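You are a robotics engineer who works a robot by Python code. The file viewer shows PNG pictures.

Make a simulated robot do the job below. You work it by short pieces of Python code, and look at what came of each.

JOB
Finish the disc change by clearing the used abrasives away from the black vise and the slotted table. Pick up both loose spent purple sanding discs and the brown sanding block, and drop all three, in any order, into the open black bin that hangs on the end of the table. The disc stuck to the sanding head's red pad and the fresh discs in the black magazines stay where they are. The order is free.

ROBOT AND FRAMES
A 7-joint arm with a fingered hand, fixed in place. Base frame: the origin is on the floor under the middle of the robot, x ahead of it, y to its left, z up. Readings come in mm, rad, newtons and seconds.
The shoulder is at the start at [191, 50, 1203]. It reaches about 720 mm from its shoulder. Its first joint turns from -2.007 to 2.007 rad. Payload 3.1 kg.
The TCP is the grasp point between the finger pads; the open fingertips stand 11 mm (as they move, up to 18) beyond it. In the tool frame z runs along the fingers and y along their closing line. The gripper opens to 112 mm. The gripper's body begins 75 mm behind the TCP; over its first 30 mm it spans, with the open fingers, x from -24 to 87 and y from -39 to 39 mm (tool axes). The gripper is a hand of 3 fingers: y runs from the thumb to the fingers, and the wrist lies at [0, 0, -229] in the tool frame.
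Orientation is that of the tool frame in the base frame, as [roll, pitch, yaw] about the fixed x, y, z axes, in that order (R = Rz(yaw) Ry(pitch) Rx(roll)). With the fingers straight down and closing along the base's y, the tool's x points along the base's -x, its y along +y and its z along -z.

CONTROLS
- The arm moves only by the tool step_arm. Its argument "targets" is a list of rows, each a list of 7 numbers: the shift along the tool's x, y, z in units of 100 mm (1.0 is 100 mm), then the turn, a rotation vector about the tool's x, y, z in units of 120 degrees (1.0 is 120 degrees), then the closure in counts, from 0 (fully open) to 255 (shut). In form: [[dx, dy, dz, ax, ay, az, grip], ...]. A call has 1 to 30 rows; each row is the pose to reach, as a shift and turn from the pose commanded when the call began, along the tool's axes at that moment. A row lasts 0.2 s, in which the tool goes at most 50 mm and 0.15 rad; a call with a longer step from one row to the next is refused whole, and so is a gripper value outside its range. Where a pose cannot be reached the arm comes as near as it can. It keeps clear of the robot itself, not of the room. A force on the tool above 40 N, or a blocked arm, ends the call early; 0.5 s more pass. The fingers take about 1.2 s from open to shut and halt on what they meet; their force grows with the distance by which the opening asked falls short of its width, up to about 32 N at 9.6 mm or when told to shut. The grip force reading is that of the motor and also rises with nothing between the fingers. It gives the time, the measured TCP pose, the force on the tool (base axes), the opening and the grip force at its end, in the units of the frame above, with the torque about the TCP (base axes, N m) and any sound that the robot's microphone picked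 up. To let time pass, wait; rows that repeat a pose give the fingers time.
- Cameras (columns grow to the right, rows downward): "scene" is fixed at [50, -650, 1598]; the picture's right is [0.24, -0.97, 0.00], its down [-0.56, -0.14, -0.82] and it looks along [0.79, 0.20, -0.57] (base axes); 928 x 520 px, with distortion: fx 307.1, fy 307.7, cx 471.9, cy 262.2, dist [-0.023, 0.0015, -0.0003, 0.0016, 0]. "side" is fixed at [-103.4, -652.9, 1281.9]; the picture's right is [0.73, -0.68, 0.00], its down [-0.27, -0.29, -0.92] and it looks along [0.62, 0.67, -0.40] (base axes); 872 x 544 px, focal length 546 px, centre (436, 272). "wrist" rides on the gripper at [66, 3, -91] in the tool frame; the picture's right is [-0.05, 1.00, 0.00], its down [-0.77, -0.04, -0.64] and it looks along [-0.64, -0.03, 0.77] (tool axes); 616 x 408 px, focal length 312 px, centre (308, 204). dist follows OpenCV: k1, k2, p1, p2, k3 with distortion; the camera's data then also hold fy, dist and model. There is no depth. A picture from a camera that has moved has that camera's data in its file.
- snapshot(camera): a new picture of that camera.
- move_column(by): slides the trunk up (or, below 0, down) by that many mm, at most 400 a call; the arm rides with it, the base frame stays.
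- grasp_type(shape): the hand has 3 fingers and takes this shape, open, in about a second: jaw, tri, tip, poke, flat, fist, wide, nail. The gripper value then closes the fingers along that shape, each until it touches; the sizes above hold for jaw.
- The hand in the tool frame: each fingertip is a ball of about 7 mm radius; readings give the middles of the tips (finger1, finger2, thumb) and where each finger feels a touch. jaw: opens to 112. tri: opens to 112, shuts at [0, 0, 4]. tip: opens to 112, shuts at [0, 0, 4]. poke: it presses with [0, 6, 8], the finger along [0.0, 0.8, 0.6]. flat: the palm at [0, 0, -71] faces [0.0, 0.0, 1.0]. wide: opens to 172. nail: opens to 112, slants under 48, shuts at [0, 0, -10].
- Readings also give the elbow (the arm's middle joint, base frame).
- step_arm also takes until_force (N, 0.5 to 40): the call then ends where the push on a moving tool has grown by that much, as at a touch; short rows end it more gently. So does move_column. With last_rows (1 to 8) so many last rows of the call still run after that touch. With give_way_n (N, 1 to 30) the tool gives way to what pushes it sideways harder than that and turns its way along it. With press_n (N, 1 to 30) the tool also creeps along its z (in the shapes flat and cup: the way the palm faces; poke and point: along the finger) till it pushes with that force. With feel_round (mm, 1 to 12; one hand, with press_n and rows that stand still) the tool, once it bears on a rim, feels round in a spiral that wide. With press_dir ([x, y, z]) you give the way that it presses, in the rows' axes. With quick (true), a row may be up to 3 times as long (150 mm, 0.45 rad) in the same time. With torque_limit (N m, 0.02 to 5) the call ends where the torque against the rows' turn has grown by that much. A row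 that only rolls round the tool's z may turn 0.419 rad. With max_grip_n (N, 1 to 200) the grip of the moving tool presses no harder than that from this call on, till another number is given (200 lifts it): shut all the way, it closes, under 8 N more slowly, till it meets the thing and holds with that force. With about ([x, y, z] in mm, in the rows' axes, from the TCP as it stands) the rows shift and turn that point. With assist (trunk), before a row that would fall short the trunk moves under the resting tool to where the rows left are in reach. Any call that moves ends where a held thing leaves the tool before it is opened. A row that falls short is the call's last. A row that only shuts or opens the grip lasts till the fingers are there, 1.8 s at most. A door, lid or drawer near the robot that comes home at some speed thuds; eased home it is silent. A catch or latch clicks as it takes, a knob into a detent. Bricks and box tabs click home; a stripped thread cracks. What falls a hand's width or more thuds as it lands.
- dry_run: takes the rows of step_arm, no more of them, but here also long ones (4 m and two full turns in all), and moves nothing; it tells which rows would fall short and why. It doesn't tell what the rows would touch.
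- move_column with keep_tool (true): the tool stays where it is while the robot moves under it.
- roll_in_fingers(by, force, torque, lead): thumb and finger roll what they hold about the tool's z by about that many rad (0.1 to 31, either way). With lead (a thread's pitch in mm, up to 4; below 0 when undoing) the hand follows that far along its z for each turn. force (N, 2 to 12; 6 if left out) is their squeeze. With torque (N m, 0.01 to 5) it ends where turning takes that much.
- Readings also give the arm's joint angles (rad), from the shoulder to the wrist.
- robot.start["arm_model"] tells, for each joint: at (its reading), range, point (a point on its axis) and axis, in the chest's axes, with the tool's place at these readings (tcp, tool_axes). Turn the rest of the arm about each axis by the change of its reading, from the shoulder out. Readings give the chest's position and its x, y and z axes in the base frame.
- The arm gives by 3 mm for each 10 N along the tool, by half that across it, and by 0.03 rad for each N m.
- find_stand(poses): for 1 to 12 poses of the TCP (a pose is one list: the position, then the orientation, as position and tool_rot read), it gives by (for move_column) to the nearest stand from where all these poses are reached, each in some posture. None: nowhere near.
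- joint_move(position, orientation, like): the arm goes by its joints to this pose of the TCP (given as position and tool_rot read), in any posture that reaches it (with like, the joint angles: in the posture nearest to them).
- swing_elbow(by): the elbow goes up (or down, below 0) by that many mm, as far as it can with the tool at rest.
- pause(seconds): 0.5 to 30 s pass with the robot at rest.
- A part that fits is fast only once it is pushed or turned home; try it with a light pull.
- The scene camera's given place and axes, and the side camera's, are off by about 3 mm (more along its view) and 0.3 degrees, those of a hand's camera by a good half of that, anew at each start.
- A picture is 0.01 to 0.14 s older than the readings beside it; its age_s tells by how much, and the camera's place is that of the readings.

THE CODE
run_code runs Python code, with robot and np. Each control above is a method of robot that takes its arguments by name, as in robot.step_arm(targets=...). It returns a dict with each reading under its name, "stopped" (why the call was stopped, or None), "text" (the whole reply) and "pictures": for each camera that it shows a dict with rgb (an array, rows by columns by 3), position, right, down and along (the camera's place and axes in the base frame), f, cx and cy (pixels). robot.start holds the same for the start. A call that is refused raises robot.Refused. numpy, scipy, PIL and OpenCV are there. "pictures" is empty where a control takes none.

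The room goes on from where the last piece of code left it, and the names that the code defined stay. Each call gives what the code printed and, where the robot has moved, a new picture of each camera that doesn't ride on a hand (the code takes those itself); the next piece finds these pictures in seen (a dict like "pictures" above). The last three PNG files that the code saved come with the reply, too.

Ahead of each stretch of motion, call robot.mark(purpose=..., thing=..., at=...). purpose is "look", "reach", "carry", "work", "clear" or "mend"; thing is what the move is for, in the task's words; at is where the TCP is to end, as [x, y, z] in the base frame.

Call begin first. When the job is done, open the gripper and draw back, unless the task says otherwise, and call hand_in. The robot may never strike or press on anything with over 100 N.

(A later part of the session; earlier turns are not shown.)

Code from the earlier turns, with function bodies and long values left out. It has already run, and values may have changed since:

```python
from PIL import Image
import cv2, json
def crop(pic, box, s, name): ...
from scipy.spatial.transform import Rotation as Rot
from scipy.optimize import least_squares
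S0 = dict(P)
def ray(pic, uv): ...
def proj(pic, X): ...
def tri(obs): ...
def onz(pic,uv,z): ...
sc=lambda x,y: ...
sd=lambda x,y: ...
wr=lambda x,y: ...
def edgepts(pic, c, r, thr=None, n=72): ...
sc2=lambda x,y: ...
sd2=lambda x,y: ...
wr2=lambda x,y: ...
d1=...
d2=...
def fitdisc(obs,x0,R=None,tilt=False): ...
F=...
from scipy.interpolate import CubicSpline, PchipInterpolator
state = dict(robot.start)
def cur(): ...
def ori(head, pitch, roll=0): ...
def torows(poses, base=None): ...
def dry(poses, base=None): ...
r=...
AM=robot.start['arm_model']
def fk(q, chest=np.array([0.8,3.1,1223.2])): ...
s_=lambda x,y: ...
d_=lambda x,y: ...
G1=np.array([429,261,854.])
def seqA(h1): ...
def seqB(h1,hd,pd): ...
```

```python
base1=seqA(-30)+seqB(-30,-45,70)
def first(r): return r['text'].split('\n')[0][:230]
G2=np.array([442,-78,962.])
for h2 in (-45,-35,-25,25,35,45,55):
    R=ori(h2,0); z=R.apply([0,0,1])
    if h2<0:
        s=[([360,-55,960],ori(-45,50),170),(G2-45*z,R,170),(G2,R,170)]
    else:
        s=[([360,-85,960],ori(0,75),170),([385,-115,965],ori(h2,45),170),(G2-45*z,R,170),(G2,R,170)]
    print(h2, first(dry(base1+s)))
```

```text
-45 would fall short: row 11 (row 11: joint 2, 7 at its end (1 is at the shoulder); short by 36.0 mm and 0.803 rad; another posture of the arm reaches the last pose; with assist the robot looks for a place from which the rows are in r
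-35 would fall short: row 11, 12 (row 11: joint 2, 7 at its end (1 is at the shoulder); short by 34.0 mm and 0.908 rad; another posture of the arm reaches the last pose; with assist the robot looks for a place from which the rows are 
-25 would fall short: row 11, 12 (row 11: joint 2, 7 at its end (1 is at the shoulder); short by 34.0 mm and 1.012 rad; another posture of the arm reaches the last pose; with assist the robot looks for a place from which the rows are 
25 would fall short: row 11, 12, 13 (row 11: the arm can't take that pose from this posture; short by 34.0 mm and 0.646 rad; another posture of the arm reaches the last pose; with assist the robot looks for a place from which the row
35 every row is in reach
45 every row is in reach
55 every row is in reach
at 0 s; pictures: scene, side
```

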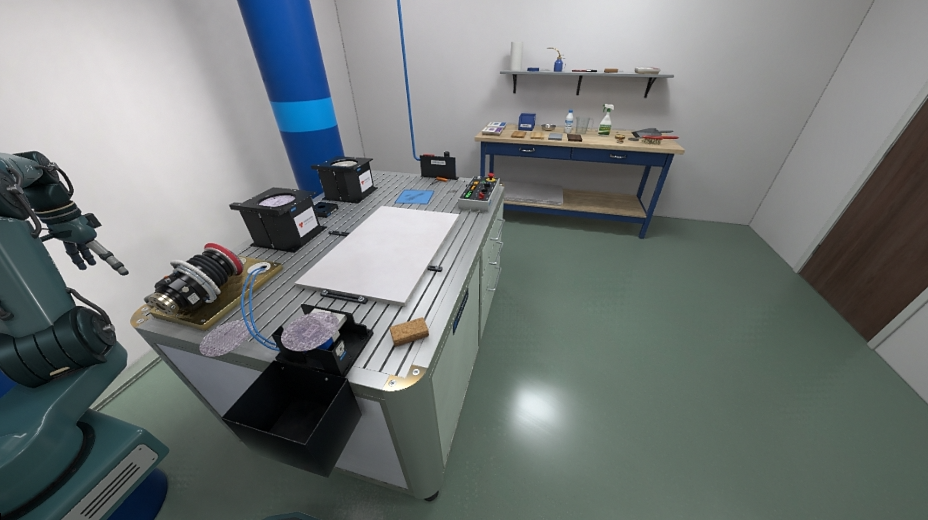

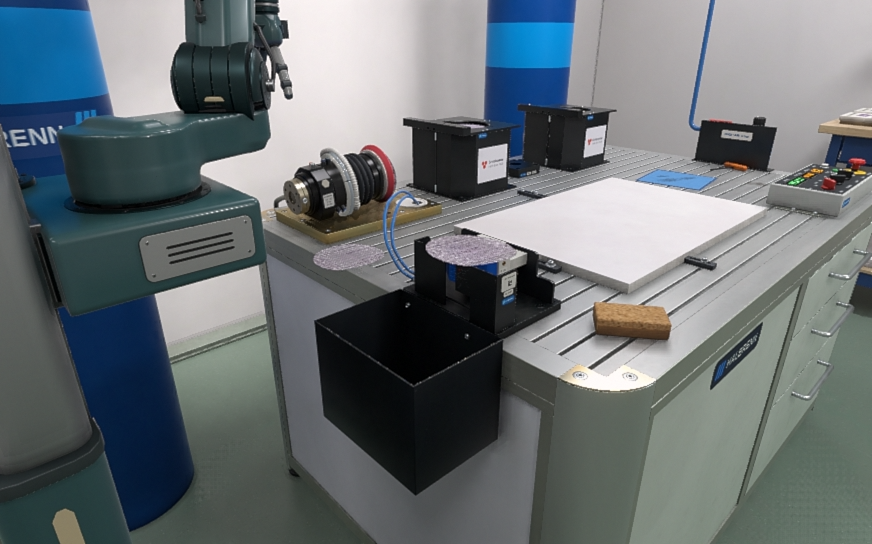

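```python
def spline(way, speed=42., rspeed=0.13, start=None, ease=True, nmin=3):
    """way: [(p,R,g)], returns dense poses along a smooth path from the current pose"""
    p0,R0,g0 = start
    W=[(np.array(p0,float),R0,g0)]+[(np.array(p,float),R,g) for p,R,g in way]
    seg=[max(np.linalg.norm(W[i+1][0]-W[i][0])/speed,(W[i][1].inv()*W[i+1][1]).magnitude()/rspeed,1e-3) for i in range(len(W)-1)]
    t=np.concatenate([[0],np.cumsum(seg)])
    Q=np.array([w_[1].as_quat() for w_ in W])
    for i in range(1,len(Q)):
        if Q[i]@Q[i-1]<0: Q[i]*=-1
    fp=PchipInterpolator(t,np.array([w_[0] for w_ in W])); fq=PchipInterpolator(t,Q); fg=PchipInterpolator(t,[w_[2] for w_ in W])
    tt=np.linspace(0,t[-1],600); PP=fp(tt); RR=Rot.from_quat(fq(tt))
    ds=np.maximum(np.linalg.norm(np.diff(PP,axis=0),axis=1)/speed,(RR[:-1].inv()*RR[1:]).magnitude()/rspeed)+1e-9
    s=np.concatenate([[0],np.cumsum(ds)]); L=s[-1]
    ramp=[0.4,0.75] if ease else []
    n=max(nmin,int(np.ceil(L+(2*(len(ramp)-sum(ramp))))))
    wts=np.ones(n)
    for i,a in enumerate(ramp):
        if i<n: wts[i]=min(wts[i],a); wts[-1-i]=min(wts[-1-i],a)
    ss=np.cumsum(wts)/wts.sum()*L; ts=np.interp(ss,s,tt)
    return [(fp(x),Rot.from_quat(fq(x)),float(np.clip(fg(x),0,255))) for x in ts]
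R2=ori(42,0); z2=R2.apply([0,0,1])
s2=[([360,-85,960],ori(0,75),170),([385,-115,965],ori(42,45),170),(G2-45*z2,R2,170),(G2,R2,170)]
s3=[([400,-115,990],ori(45,10),255),([340,-150,1010],ori(45,45),255),([335,-115,985],ori(40,70),255),([345,-100,890],ori(35,75),255)]
B=np.array([657,-294,862.])
s4=[([380,-140,960],ori(33,85),100),([500,-280,980],ori(32,90),60),(B+[0,0,70],ori(32,90),60),(B,ori(32,90),60)]
s5=[(B+[-20,0,70],ori(32,90),255),([450,-280,960],ori(15,90),255),([365,-110,940],ori(0,90),255),([362,-85,850],ori(0,90),255)]
print(first(dry(base1+s2+s3)))
print(first(dry(base1+s2+s3+s4)))
print(first(dry(base1+s2+s3+s4+s5)))
R1=ori(-28,0); z1=R1.apply([0,0,1])
p,R=cur()
wayA=[([380,322,1060],ori(25,62),70),([372,305,925],ori(-12,22),140),(G1-55*z1+[0,0,2],R1,150)]
pa=spline(wayA,start=(p,R,0)); print(len(pa))
for pp,RR,g in pa: print(pp.round(), (pp-229*RR.apply([0,0,1])).round(), (pp+RR.apply([87,0,-90])).round(), round(g))
print(first(dry(pa+[(G1,R1,150)]+seqB(-28,-45,70))))
```

```text
every row is in reach
would fall short: row 19, 20, 21 (row 19: joint 5 at its end (1 is at the shoulder); short by 140.0 mm and 0.087 rad; no clear posture reaches the last pose from here; it does with the tool turned by [-0.122, -0.506, 0.0] rad abou
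would fall short: row 19, 20, 21, 22, 23, 24 (row 19: joint 5 at its end (1 is at the shoulder); short by 140.0 mm and 0.087 rad; another posture of the arm reaches the last pose; with assist the robot looks for a place from which
23
[ 391.  322. 1184.] [ 391.  319. 1413.] [ 304.  325. 1274.] 2
[ 390.  322. 1177.] [ 389.  313. 1406.] [ 304.  331. 1267.] 6
[ 389.  322. 1168.] [ 385.  305. 1396.] [ 303.  338. 1258.] 11
[ 388.  322. 1158.] [ 378.  298. 1386.] [ 303.  345. 1247.] 17
[ 387.  322. 1147.] [ 369.  291. 1373.] [ 303.  351. 1236.] 23
[ 386.  322. 1135.] [ 358.  285. 1360.] [ 304.  358. 1223.] 29
[ 385.  322. 1123.] [ 346.  281. 1344.] [ 305.  364. 1209.] 36
[ 384.  322. 1108.] [ 331.  278. 1327.] [ 305.  370. 1194.] 44
[ 382.  322. 1093.] [ 315.  276. 1307.] [ 306.  375. 1176.] 52
[ 381.  322. 1075.] [ 297.  276. 1283.] [ 306.  380. 1157.] 62
[ 380.  322. 1055.] [ 278.  277. 1255.] [ 305.  384. 1134.] 73
[ 378.  321. 1036.] [ 257.  280. 1226.] [ 303.  387. 1111.] 84
[ 377.  319. 1019.] [ 236.  286. 1196.] [ 301.  391. 1088.] 95
[ 375.  317. 1001.] [ 217.  294. 1165.] [ 300.  394. 1065.] 105
[374. 315. 985.] [ 200.  304. 1132.] [ 300.  397. 1042.] 115
[373. 312. 967.] [ 185.  315. 1098.] [ 301.  401. 1019.] 124
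[372. 309. 950.] [ 174.  329. 1062.] [303. 404. 994.] 132
[372. 306. 932.] [ 166.  344. 1025.] [307. 406. 968.] 138
[372. 303. 913.] [163. 359. 985.] [312. 409. 941.] 143
[374. 298. 894.] [163. 372. 945.] [320. 409. 914.] 146
[377. 293. 876.] [168. 383. 904.] [329. 408. 887.] 149
[379. 289. 863.] [174. 391. 873.] [337. 407. 867.] 150
[380. 287. 856.] [178. 394. 856.] [342. 406. 856.] 150
every row is in reach
at 0 s; pictures: scene, side
```

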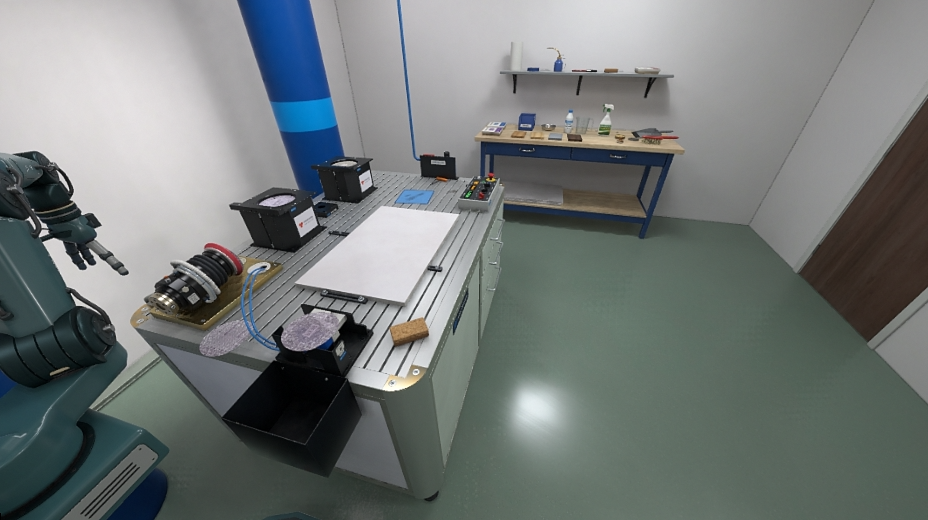

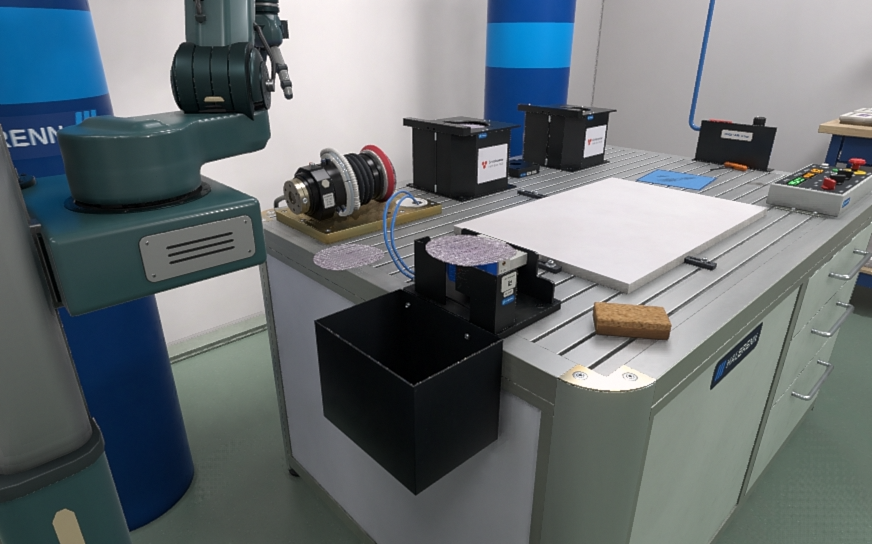

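```python
def onx(pic,uv,x):
    o,d=ray(pic,uv); return (o+d*(x-o[0])/d[0]).round(1)
for q in [(103,213),(105,570),(320,375),(320,660),(390,395),(390,555),(490,600),(490,780),(672,465),(520,400)]:
    print(q,onx(*sd2(*q),463))
import time
def flip(seq): return [(p,R*Rot.from_rotvec([0,0,np.pi]),g) for p,R,g in seq]
def seqAf(h1):
    R=ori(h1,0,180); z=R.apply([0,0,1])
    return [([380,322,1060],ori(-60,62,180),70),([372,305,925],ori(h1-10,22,180),140),(G1-50*z+[0,0,2],R,170),(G1,R,170)]
t0=time.time()
for h1 in (-30,-20,-10,0):
    print('F',h1, first(dry(seqAf(h1))))
for hd,pd in ((-60,60),(-45,70),(-20,75),(0,80)):
    print('   ',hd,pd, first(dry(seqAf(-20)+flip(seqB(-20,hd,pd)))))
print(time.time()-t0)
```

```text
(103, 213) [463.   10.3 963.1]
(105, 570) [463.   11.9 866.7]
(320, 375) [463.  -65.9 943.7]
(320, 660) [463.  -66.6 870.3]
(390, 395) [463.  -88.8 945.8]
(390, 555) [463.  -89.6 905.9]
(490, 600) [ 463.  -121.6  905.7]
(490, 780) [ 463.  -123.1  860.3]
(672, 465) [ 463.  -173.1  955.7]
(520, 400) [ 463.  -128.9  956.9]
F -30 every row is in reach
F -20 every row is in reach
F -10 every row is in reach
F 0 every row is in reach
    -60 60 every row is in reach
    -45 70 every row is in reach
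    -20 75 would fall short: row 7, 8, 9 (row 7: the arm would meet the robot's body; short by 79.0 mm and 0.279 rad; another posture of the arm reaches the last pose; with assist the robot looks for a place from which the rows are in reach)
    0 80 would fall short: row 7, 8, 9 (row 7: the arm would meet the robot's body; short by 123.0 mm and 0.489 rad; another posture of the arm reaches the last pose; with assist the robot looks for a place from which the rows are in reach
1.856170415878296
at 0 s; pictures: scene, side
```

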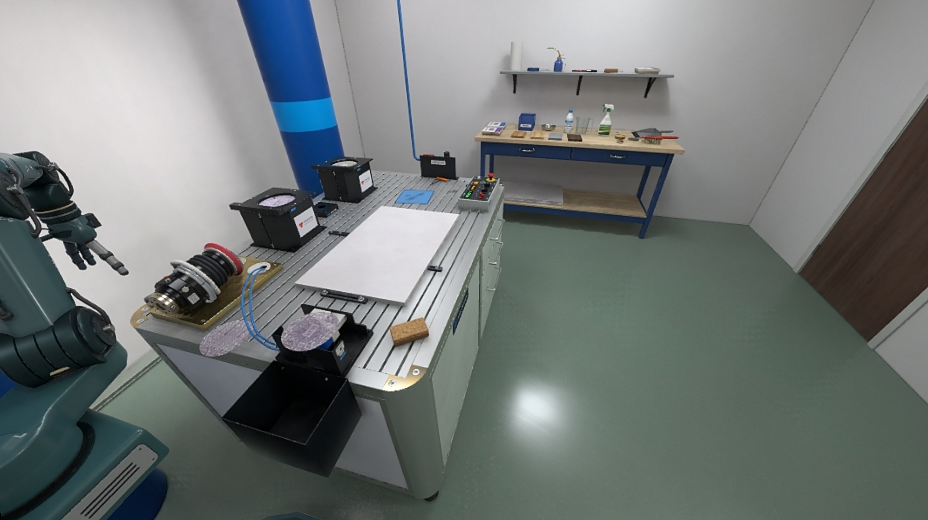

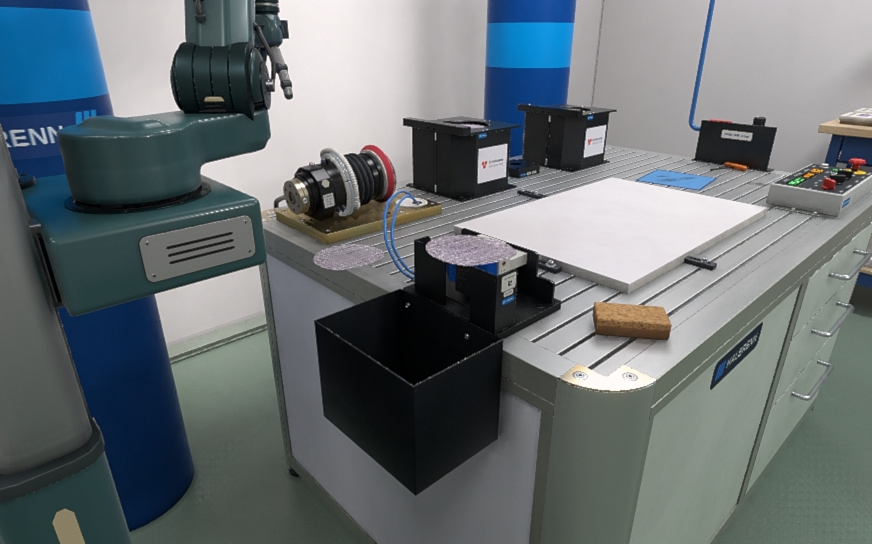

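```python
def short(r):
    t=r['text'].split('\n')[0]
    return 'OK' if t.startswith('every') else t[17:140]
def oriF(h,p): return ori(h,p,180)
def oriB(tilt, a=-58):  # tool leans along the block's long axis, camera outward
    return ori(a,90-tilt,-90)
print(oriB(30).as_matrix().round(2))
for h1,hd,pd in ((-10,-45,70),(-10,-60,60),(-20,-45,70)):
  baseF=seqAf(h1)+flip(seqB(h1,hd,pd))
  print('base',h1,hd,pd,short(dry(baseF)))
  for h2 in (-55,-45,-35,-25,-15,15,25,35,45):
    R=oriF(h2,0); z=R.apply([0,0,1])
    if h2<0:
        s=[([370,-55,950],oriF(-50,40),170),(G2-40*z,R,170),(G2,R,170)]
    else:
        s=[([370,-85,960],oriF(0,80),170),([395,-125,965],oriF(h2+15,45),170),(G2-40*z,R,170),(G2,R,170)]
    print('  ',h2, short(dry(baseF+s)))
```

```text
[[-0.46  0.85  0.26]
 [ 0.73  0.53 -0.42]
 [-0.5   0.   -0.87]]
base -10 -45 70 OK
   -55 OK
   -45 OK
   -35 OK
   -25 OK
   -15 OK
   15  row 11, 12, 13 (row 11: joint 1 at its end (1 is at the shoulder); short by 35.0 mm and 0.628 rad; another posture of the 
   25  row 12, 13 (row 12: joint 1, 7 at its end (1 is at the shoulder); short by 28.0 mm and 0.873 rad; another posture of the a
   35  row 12, 13 (row 12: joint 1, 7 at its end (1 is at the shoulder); short by 20.0 mm and 0.733 rad; another posture of the a
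   45  row 12, 13 (row 12: joint 1, 7 at its end (1 is at the shoulder); short by 9.0 mm and 0.367 rad; another posture of the ar
base -10 -60 60 OK
   -55 OK
   -45 OK
   -35 OK
   -25 OK
   -15 OK
   15  row 11, 12, 13 (row 11: joint 1 at its end (1 is at the shoulder); short by 35.0 mm and 0.628 rad; another posture of the 
   25  row 12, 13 (row 12: joint 1, 7 at its end (1 is at the shoulder); short by 28.0 mm and 0.873 rad; another posture of the a
   35  row 12, 13 (row 12: joint 1, 7 at its end (1 is at the shoulder); short by 19.0 mm and 0.733 rad; another posture of the a
   45  row 12, 13 (row 12: joint 1, 7 at its end (1 is at the shoulder); short by 10.0 mm and 0.367 rad; another posture of the a
base -20 -45 70 OK
   -55 OK
   -45 OK
   -35 OK
   -25 OK
   -15 OK
   15  row 11, 12, 13 (row 11: joint 1 at its end (1 is at the shoulder); short by 35.0 mm and 0.628 rad; another posture of the 
   25  row 12, 13 (row 12: joint 1, 7 at its end (1 is at the shoulder); short by 28.0 mm and 0.873 rad; another posture of the a
   35  row 12, 13 (row 12: joint 1, 7 at its end (1 is at the shoulder); short by 20.0 mm and 0.733 rad; another posture of the a
   45  row 12, 13 (row 12: joint 1, 7 at its end (1 is at the shoulder); short by 9.0 mm and 0.367 rad; another posture of the ar
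at 0 s; pictures: scene, side
```

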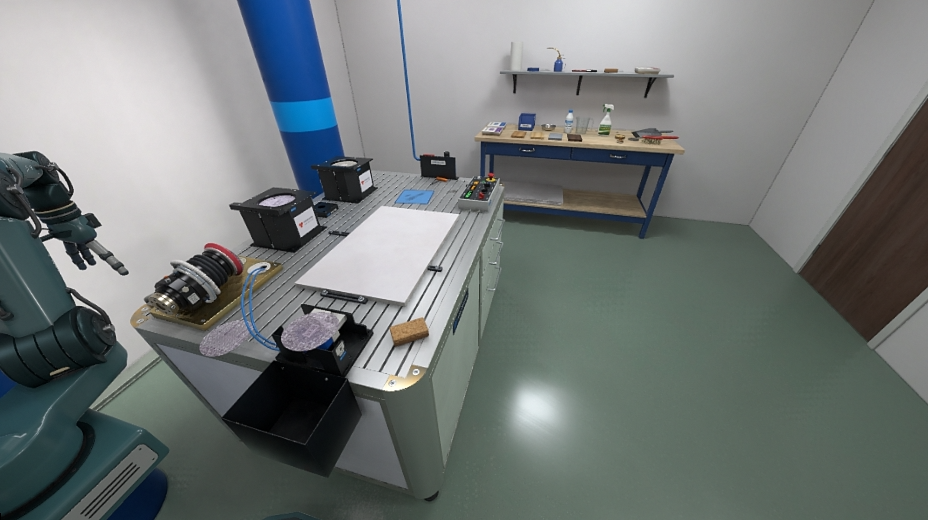

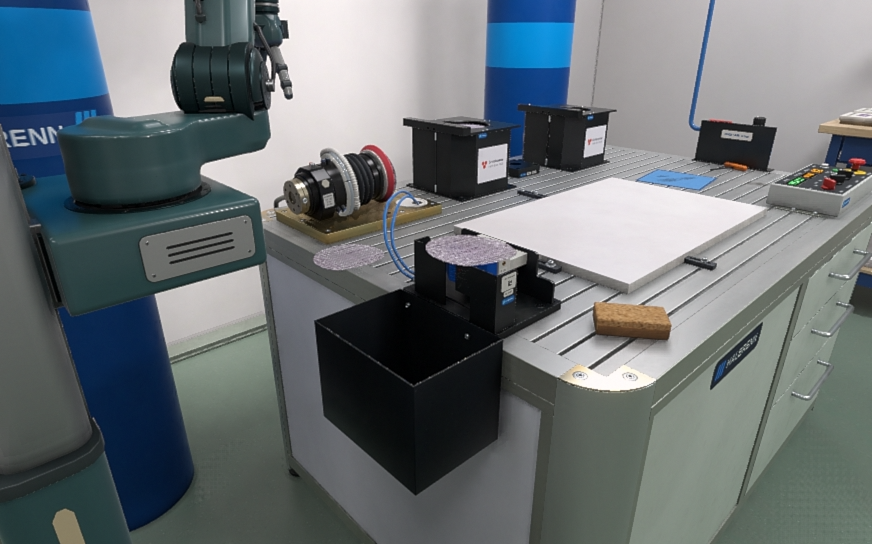

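```python
def oriB(tilt, a=-58): return ori(a,90-tilt,90)
baseF=seqAf(-10)+flip(seqB(-10,-45,70))
R2=oriF(-20,0); z2=R2.apply([0,0,1])
s2=[([370,-55,950],oriF(-50,40),170),(G2-40*z2,R2,170),(G2,R2,170)]
s3=[([415,-68,985],oriF(-25,3),255),([345,-40,1005],oriF(-45,35),255),([330,-45,985],oriF(-45,65),255),([345,-65,890],oriF(-45,70),255)]
print(short(dry(baseF+s2+s3)))
for tilt in (30,35,40,45):
    RB=oriB(tilt); zb=RB.apply([0,0,1])
    s4=[([365,-110,960],oriF(-25,80),100),([480,-270,985],ori(-58,65,110),60),(B-60*zb,RB,60),(B,RB,60)]
    s5=[(B+[-20,0,70],RB,255),([450,-280,960],ori(-70,70,90),255),([365,-110,940],ori(-90,75,90),255),([362,-85,850],ori(-90,85,90),255)]
    print(tilt,short(dry(baseF+s2+s3+s4)), short(dry(baseF+s2+s3+s4+s5)))
R1=oriF(-10,0); z1=R1.apply([0,0,1]); G1=np.array([428,264,854.])
p,R=cur()
wayA=[([380,315,1060],oriF(-55,62),70),([370,292,925],oriF(-22,22),140),(G1-50*z1+[0,0,1],R1,150)]
pa=spline(wayA,start=(p,R,0)); print(len(pa))
for pp,RR,g in pa: print(pp.round(), (pp-229*RR.apply([0,0,1])).round(), (pp+RR.apply([87,0,-90])).round(), round(g))
print(short(dry(pa+[(G1,R1,150)]+flip(seqB(-10,-45,70)))))
```

```text
OK
30  row 19, 20 (row 19: joint 7 at its end (1 is at the shoulder); short by 34.0 mm and 0.07 rad; another posture of the arm r  row 19, 20, 21, 22 (row 19: joint 7 at its end (1 is at the shoulder); short by 34.0 mm and 0.07 rad; another posture of t
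35  row 20 (row 20: joint 7 at its end (1 is at the shoulder); short by 23.0 mm and 0.0 rad; another posture of the arm reache  row 20, 21 (row 20: joint 7 at its end (1 is at the shoulder); short by 23.0 mm and 0.0 rad; another posture of the arm re
40 OK OK
45 OK OK
19
[ 390.  322. 1180.] [ 390.  329. 1409.] [ 304.  321. 1270.] 4
[ 389.  322. 1166.] [ 387.  340. 1394.] [ 302.  319. 1255.] 12
[ 387.  321. 1147.] [ 379.  355. 1373.] [ 299.  316. 1235.] 23
[ 386.  320. 1127.] [ 368.  369. 1350.] [ 296.  312. 1214.] 34
[ 384.  319. 1107.] [ 355.  381. 1326.] [ 293.  308. 1192.] 45
[ 382.  317. 1086.] [ 340.  392. 1299.] [ 289.  304. 1169.] 56
[ 380.  315. 1065.] [ 322.  401. 1269.] [ 285.  301. 1145.] 68
[ 379.  313. 1043.] [ 303.  408. 1237.] [ 281.  296. 1120.] 80
[ 377.  311. 1024.] [ 281.  411. 1207.] [ 276.  290. 1096.] 91
[ 375.  308. 1006.] [ 260.  410. 1176.] [ 272.  283. 1073.] 102
[373. 305. 990.] [ 238.  406. 1144.] [ 268.  275. 1050.] 112
[372. 302. 973.] [ 217.  399. 1111.] [ 265.  267. 1027.] 122
[371. 298. 955.] [ 198.  390. 1075.] [ 262.  257. 1002.] 130
[370. 295. 937.] [ 182.  379. 1036.] [261. 248. 976.] 137
[370. 290. 917.] [168. 366. 993.] [260. 239. 947.] 142
[372. 285. 897.] [159. 351. 949.] [262. 228. 917.] 146
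[375. 279. 877.] [154. 334. 906.] [267. 216. 888.] 148
[377. 275. 863.] [153. 320. 873.] [272. 207. 867.] 150
[379. 273. 855.] [153. 312. 855.] [275. 203. 855.] 150
OK
at 0 s; pictures: scene, side
```

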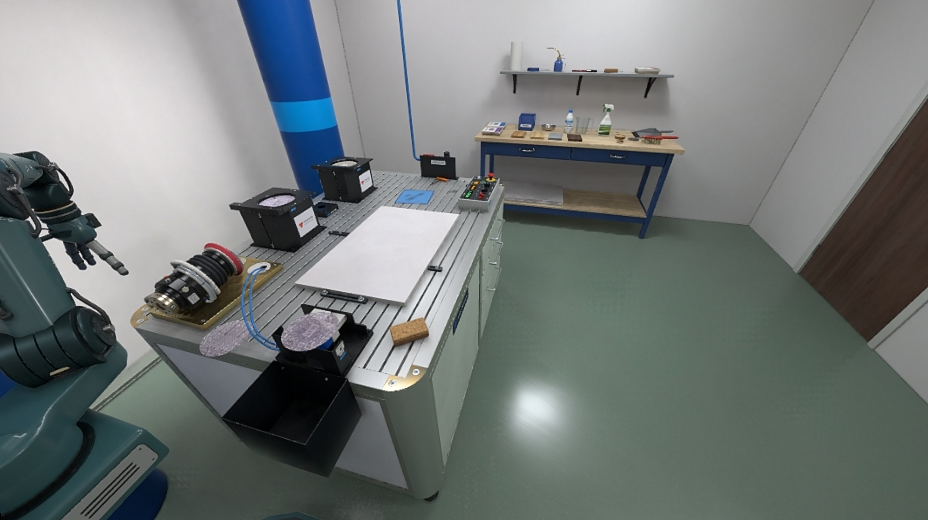

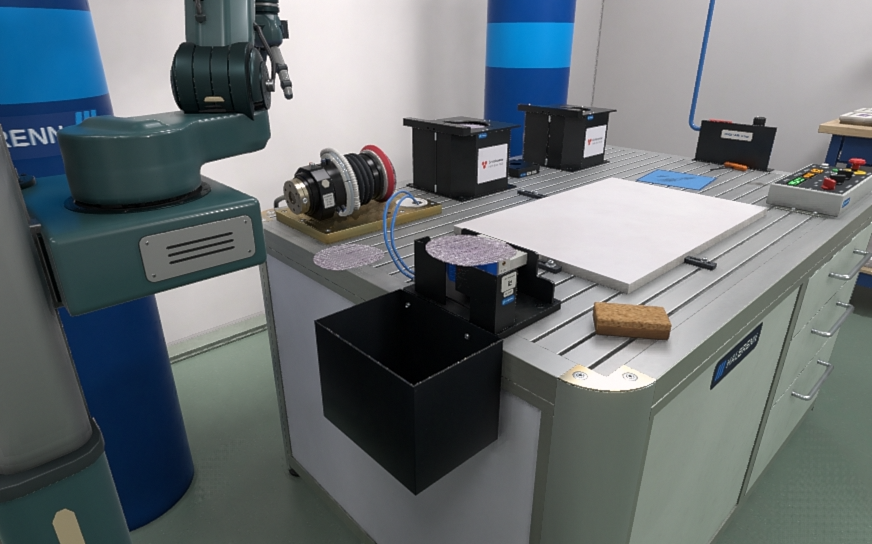

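```python
cmd=None
def go(poses, **kw):
    global state, cmd
    base = cmd[:2] if cmd is not None else cur()
    r=robot.step_arm(targets=torows(poses,base), **kw)
    state=r
    print(r['text'])
    if r['stopped'] is None and 'short' not in r['text']:
        cmd=poses[-1]
    else:
        cmd=None
    return r
def wsnap(name='w.png',s=2):
    pic=robot.snapshot(camera='wrist')['pictures']['wrist']
    crop(pic,(0,0,616,408),s,name); return pic
robot.mark(purpose='reach', thing='spent purple sanding disc on the table', at=[428,264,854])
r=go(pa)
W1=wsnap()
```

```text
clock: 4.3
position: [378.1, 273.3, 853.5]
tool_rot: [-1.57, -0.001, -1.745]
contact_force: [0.3, -0.3, -0.5]
ft_torque: [-0.01, 0.06, -0.01]
finger_gap: 45.7
gripper_force: 0.0
shape: jaw
fingertips: [[9.9, 28.7, 3.7], [-10.6, 29.2, 4.1], [-0.2, -30.0, 3.7]]
joint angles: [-0.738, -0.88, 2.054, 1.133, -1.351, 1.562, 0.049]
elbow: [152.1, 285.6, 1085.3]
joints allow a turn about the tool's z of: [1.92, -3.142]
trunk travel left (down, up): [-800.0, 190.0]
chest position: [0.1, 4.1, 1223.1]
chest axes: [[1.0, 0.0, -0.0003], [0.0, 1.0, -0.0032], [0.0003, 0.0032, 1.0]]
at 4 s; pictures: scene, side, w.png
```

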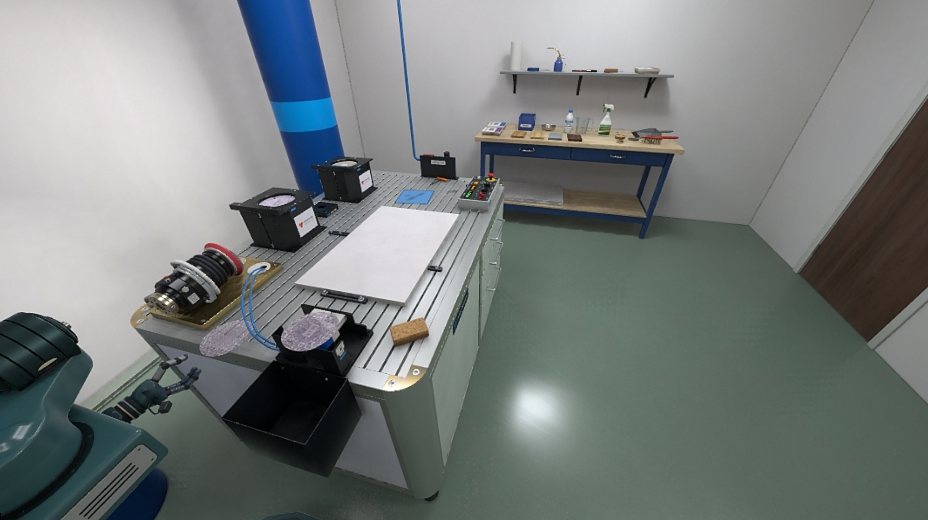

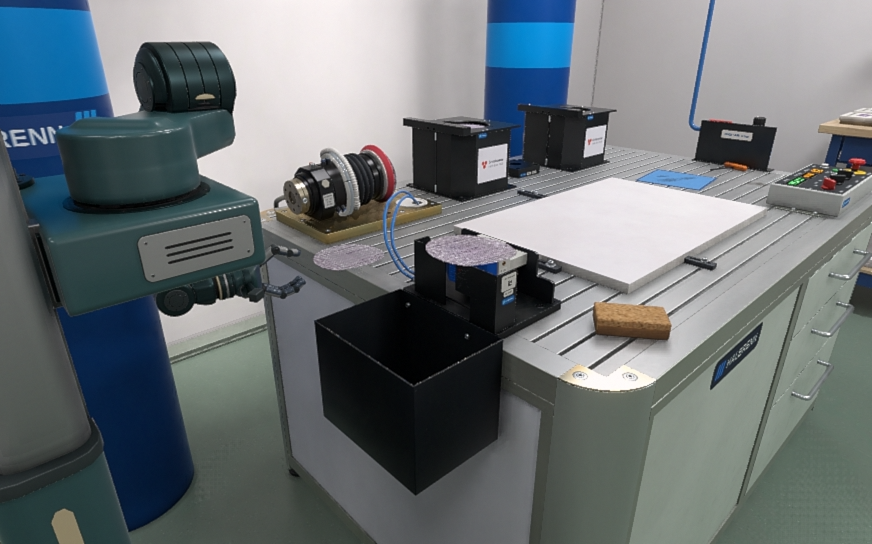

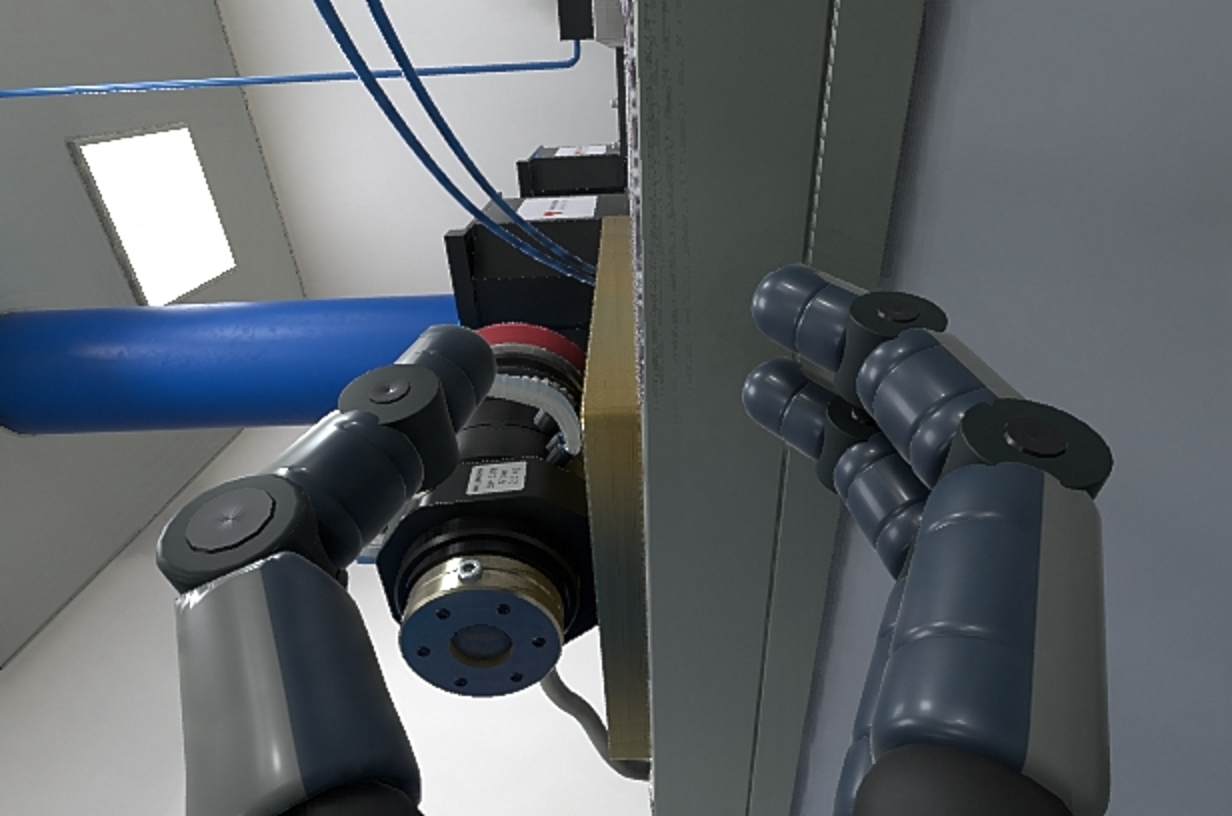

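```python
print(W1['position'])
crop(W1,(280,0,360,260),5,'w.png')
for X in [(417,261,851),(417,261,853),(450,200,850),(450,400,850),(492,186,851),(450,323,851),(496,354,875)]:
    print(X,(proj(W1,X)[0]+.5-[280,0])*5)
# bias of the fixed cameras: fingertips
p,R=cur()
tips=p+R.apply(np.array(state['fingertips']))
im=seen['side']['rgb'].copy(); b=(240,225,400,315); s=8
im=np.array(Image.fromarray(im).crop(b).resize(((b[2]-b[0])*s,(b[3]-b[1])*s),Image.BICUBIC))
for u in proj(seen['side'],tips): cv2.circle(im,tuple(((u+.5-b[:2])*s).astype(int)),4,(255,0,0),-1)
Image.fromarray(im).save('a.png')
```

```text
[278.3 224.4 851.2]
(417, 261, 851) [180.35587353 611.38558683]
(417, 261, 853) [157.8811597 612.3841146]
(450, 200, 850) [ 163.33853694 -179.86661662]
(450, 400, 850) [ 216.95787379 1472.18682547]
(492, 186, 851) [ 148.22950473 -272.76872862]
(450, 323, 851) [ 194.74651828 1030.9709323 ]
(496, 354, 875) [  47.88765378 1060.64671625]
at 4 s; pictures: w.png, a.png
```

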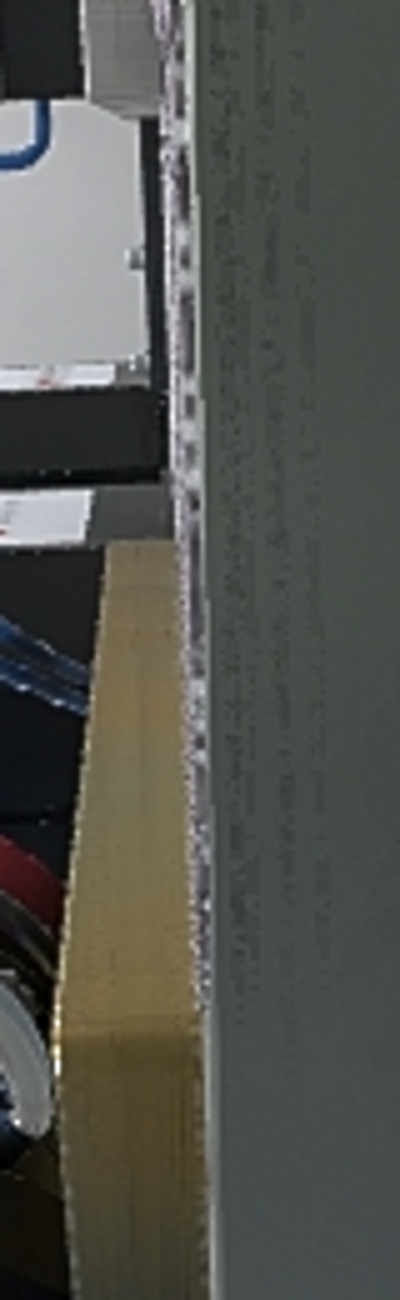

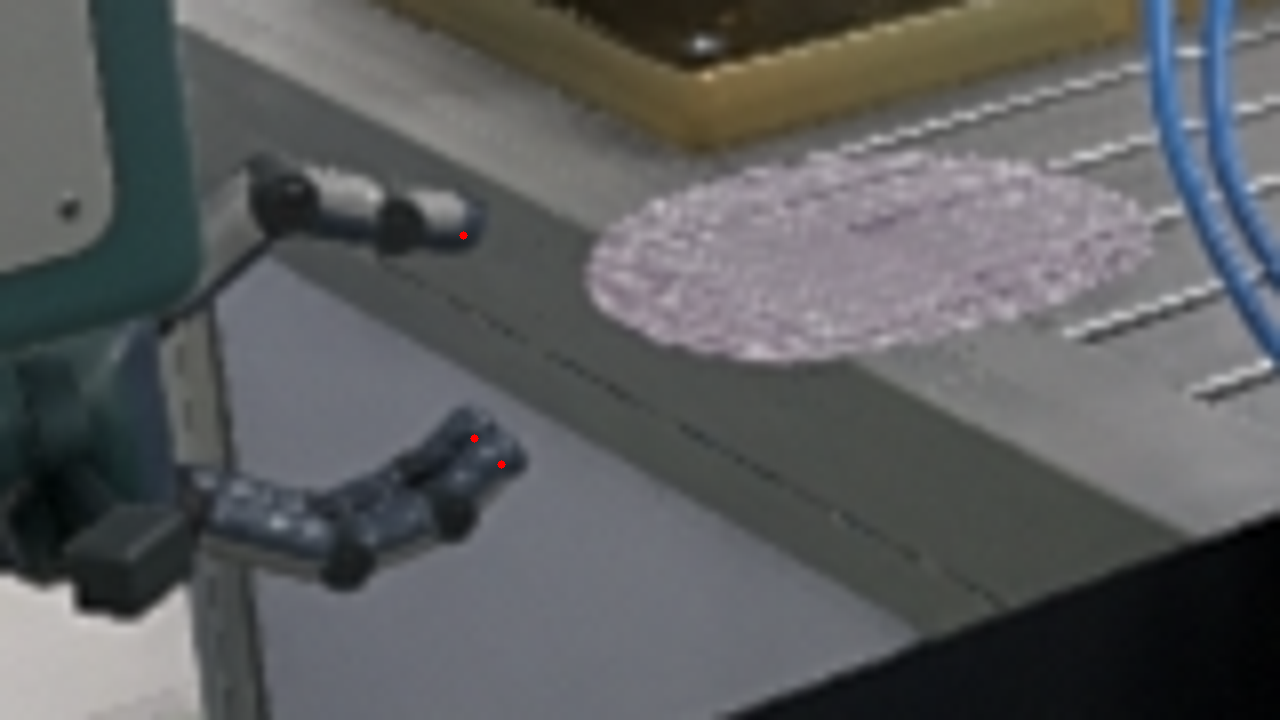

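```python
G1=np.array([431,264,852.3])
robot.mark(purpose='reach', thing='spent purple sanding disc on the table', at=[431,264,851])
pp=spline([(G1,R1,190)],start=cmd,speed=20)
print(len(pp))
r=go(pp+[(G1,R1,255)])
W2=wsnap()
crop(robot.snapshot(camera='side')['pictures']['side'],(240,205,420,325),6,'a.png')
```

```text
5
clock: 7.9
position: [430.7, 262.8, 853.3]
tool_rot: [-1.572, 0.001, -1.747]
contact_force: [-1.1, -0.2, -0.5]
ft_torque: [-0.03, 0.0, 0.0]
finger_gap: 0.0
gripper_force: 31.9
shape: jaw
fingertips: [[9.5, 5.2, 4.3], [-9.6, 5.4, 3.7], [0.2, -4.1, 1.6]]
touch: [[9.3, 0.7, 2.8], [-10.1, 1.3, 3.3], [-0.7, 0.1, 1.2]]
joint angles: [-0.614, -0.817, 2.065, 1.089, -1.534, 1.571, 0.016]
elbow: [201.8, 269.1, 1080.8]
joints allow a turn about the tool's z of: [1.745, -3.142]
trunk travel left (down, up): [-800.0, 190.0]
chest position: [0.5, 3.9, 1223.1]
chest axes: [[1.0, 0.0, -0.0007], [0.0, 1.0, -0.003], [0.0007, 0.003, 1.0]]
at 8 s; pictures: scene, side, w.png, a.png
```

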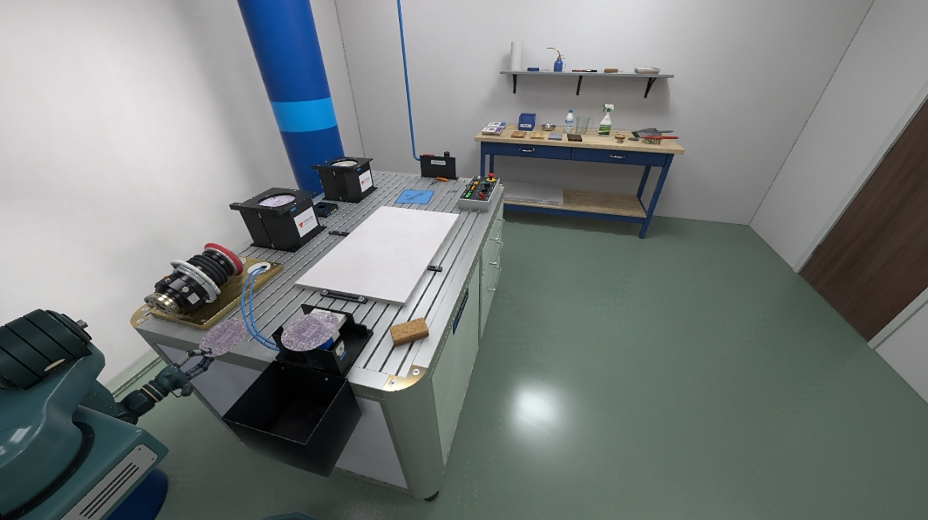

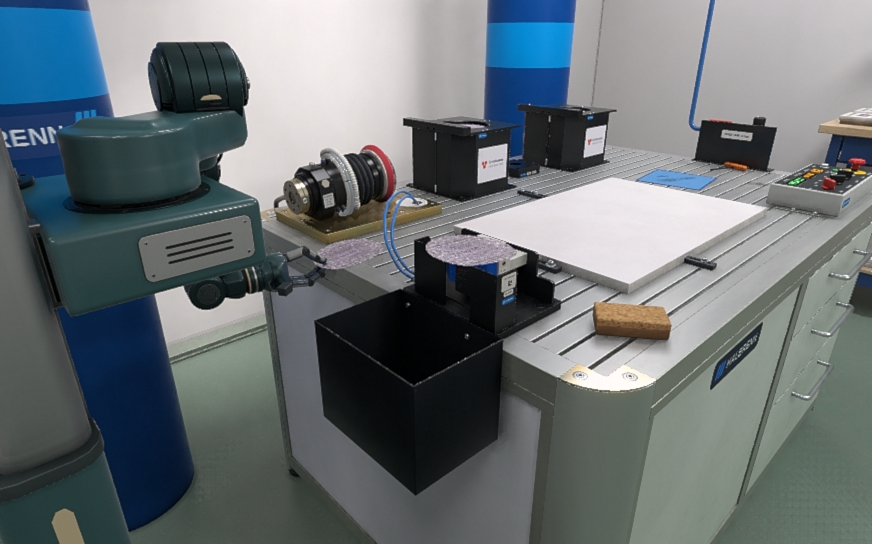

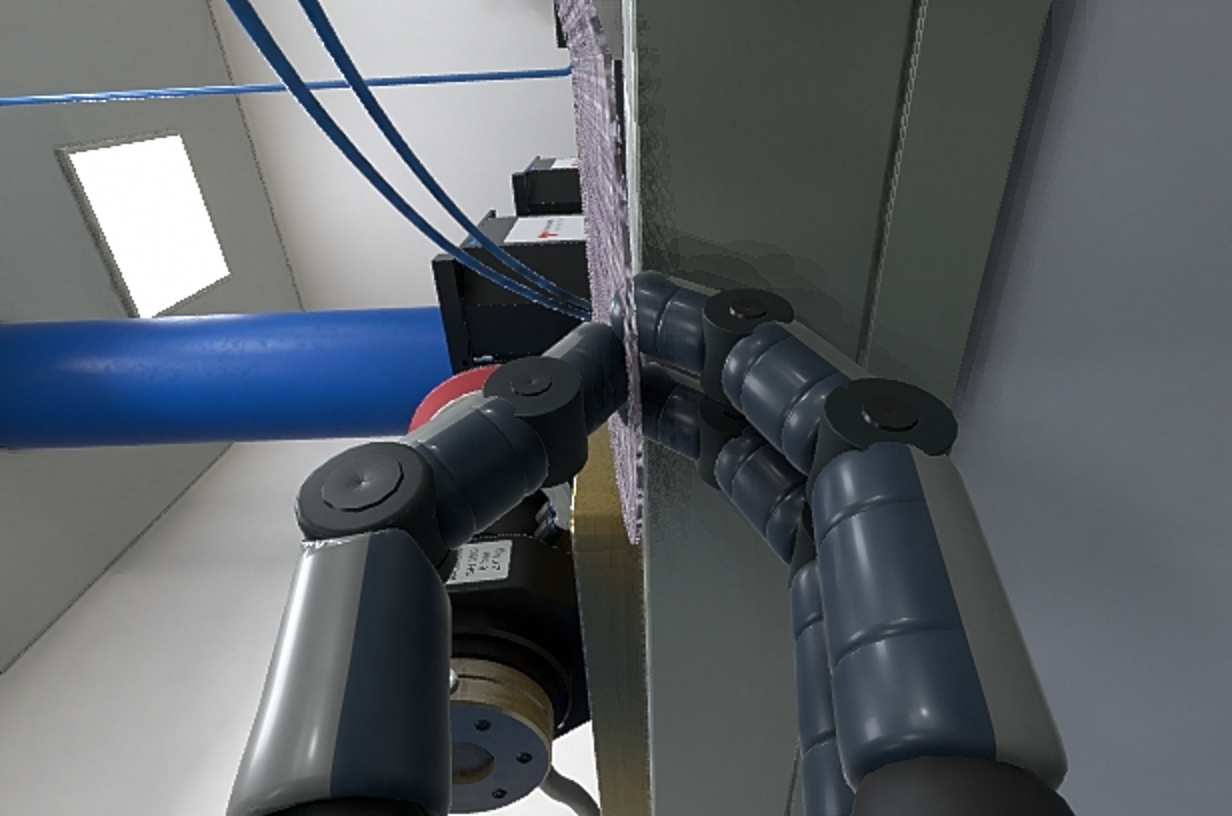

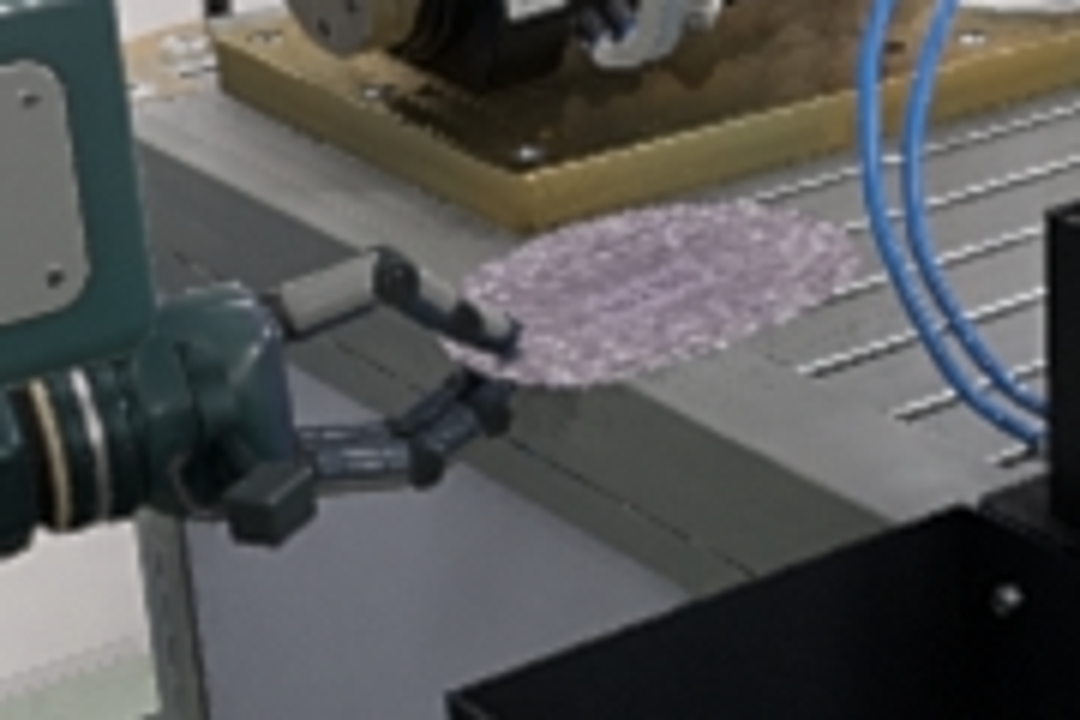

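```python
BOX={'table':([450,-400,0],[2000,560,850]),'brass':([496,354,850],[800,540,877]),
'vise':([458,-182,850],[625,25,962]),
'binN':([273,-204,680],[276,36,869]),'binL':([273,33,680],[452,36,869]),'binR':([273,-204,680],[452,-200,869]),'binF':([445,-204,680],[452,36,869]),'binB':([273,-204,675],[452,36,684]),
'hose':([475,20,870],[640,270,965]),'plat':([-80,-100,1036],[153,100,1120])}
DISC2=(np.array([507,-78,961.]),75)
def discpts(c,tilt):
    t=np.linspace(0,2*np.pi,48,endpoint=False); a=np.radians(tilt)
    u=np.array([0,-np.sin(a),np.cos(a)])
    return np.vstack([np.array([c[0],0,3])+c[1]*u+rr*(np.outer(np.cos(t),[1,0,0])+np.outer(np.sin(t),u)) for rr in (75,40)])
def handpts(g):
    hw=7+56*(1-g/255)
    pts=[[x,s*(hw+7),z] for x in(-18,18) for s in(-1,1) for z in(4,11)]+[[x,s*max(hw+10,45+hw*.3),-35] for x in(-22,22) for s in(-1,1)]
    pts+=[[x,y,z] for x in(-24,87) for y in(-39,39) for z in(-75,-110) if not(x==87)]+[[90,y,z] for y in(-22,22) for z in(-75,-110)]
    pts+=[[42*np.cos(t),42*np.sin(t),z] for t in np.arange(8)*np.pi/4 for z in(-130,-180,-229,-260)]
    return np.array(pts,float)
def clear(poses,extra=None,disc2=True,skip=0,boxes=None):
    out={}
    for i in range(max(skip,0),len(poses)):
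        for f in (0.33,0.66,1):
            if i==0 and f<1: continue
            a=poses[i-1] if i else poses[0]; b=poses[i]
            p=a[0]*(1-f)+b[0]*f; R=a[1]*Rot.from_rotvec((a[1].inv()*b[1]).as_rotvec()*f)
            for nm,pts in (('hand',handpts(b[2])),('obj',extra)):
                if pts is None: continue
                X=p+R.apply(pts)
                ds={k:np.linalg.norm(np.maximum(np.maximum(np.array(lo)-X,X-np.array(hi)),0),axis=1).min() for k,(lo,hi) in (boxes or BOX).items()}
                if disc2:
                    d=X-DISC2[0]; ds['disc2']=np.hypot(np.maximum(np.hypot(d[:,0],d[:,1])-75,0),d[:,2]).min()
                for k,v in ds.items():
                    if v<out.get((nm,k),(1e9,))[0]: out[(nm,k)]=(round(v),i)
    return {k:v for k,v in out.items() if v[0]<45}
D1=discpts((-8.6,58),8)
RD=oriF(-48,72)
cen=RD.apply(D1[:48].mean(0)); print(cen)
TD=np.array([362-cen[0],-88-cen[1],885]); print(TD)
wayB=[([412,262,885],oriF(-13,2),255),([352,185,965],oriF(-35,25),255),([332,65,1012],oriF(-48,48),255),([TD[0]-3,TD[1]+22,985],oriF(-48,66),255),(TD,RD,255)]
pb=spline(wayB,start=cmd,speed=38,rspeed=0.12); print(len(pb))
print(clear(pb,D1,skip=3))
print(short(dry(pb,cmd[:2])))
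for pp,RR,g in pb: print(pp.round(), (pp-229*RR.apply([0,0,1])).round())
```

```text
[ 24.02436166 -13.82925839 -54.98322423]
[337.97563834 -74.17074161 885.        ]
18
{('hand', 'binN'): (36, 17), ('obj', 'table'): (28, 15), ('obj', 'vise'): (24, 11), ('obj', 'binN'): (26, 17), ('obj', 'binF'): (23, 15), ('obj', 'hose'): (0, 3), ('obj', 'disc2'): (40, 13)}
OK
[424. 264. 865.] [199. 307. 867.]
[410. 262. 888.] [187. 315. 897.]
[392. 252. 912.] [176. 323. 938.]
[379. 237. 928.] [172. 324. 973.]
[368. 221. 942.] [ 172.  321. 1005.]
[359. 202. 954.] [ 176.  314. 1036.]
[350. 180. 968.] [ 184.  301. 1069.]
[344. 155. 983.] [ 193.  281. 1102.]
[338. 128. 997.] [ 204.  253. 1134.]
[ 334.   97. 1008.] [ 217.  218. 1163.]
[ 332.   61. 1012.] [ 231.  174. 1184.]
[ 332.   25. 1009.] [ 244.  126. 1194.]
[ 333.  -10. 1002.] [ 256.   78. 1199.]
[335. -44. 991.] [ 269.   29. 1197.]
[336. -64. 962.] [ 281.   -2. 1175.]
[337. -71. 926.] [ 287.  -16. 1143.]
[338. -74. 899.] [ 290.  -20. 1117.]
[338. -74. 885.] [ 291.  -22. 1103.]
at 8 s; pictures: scene, side
```

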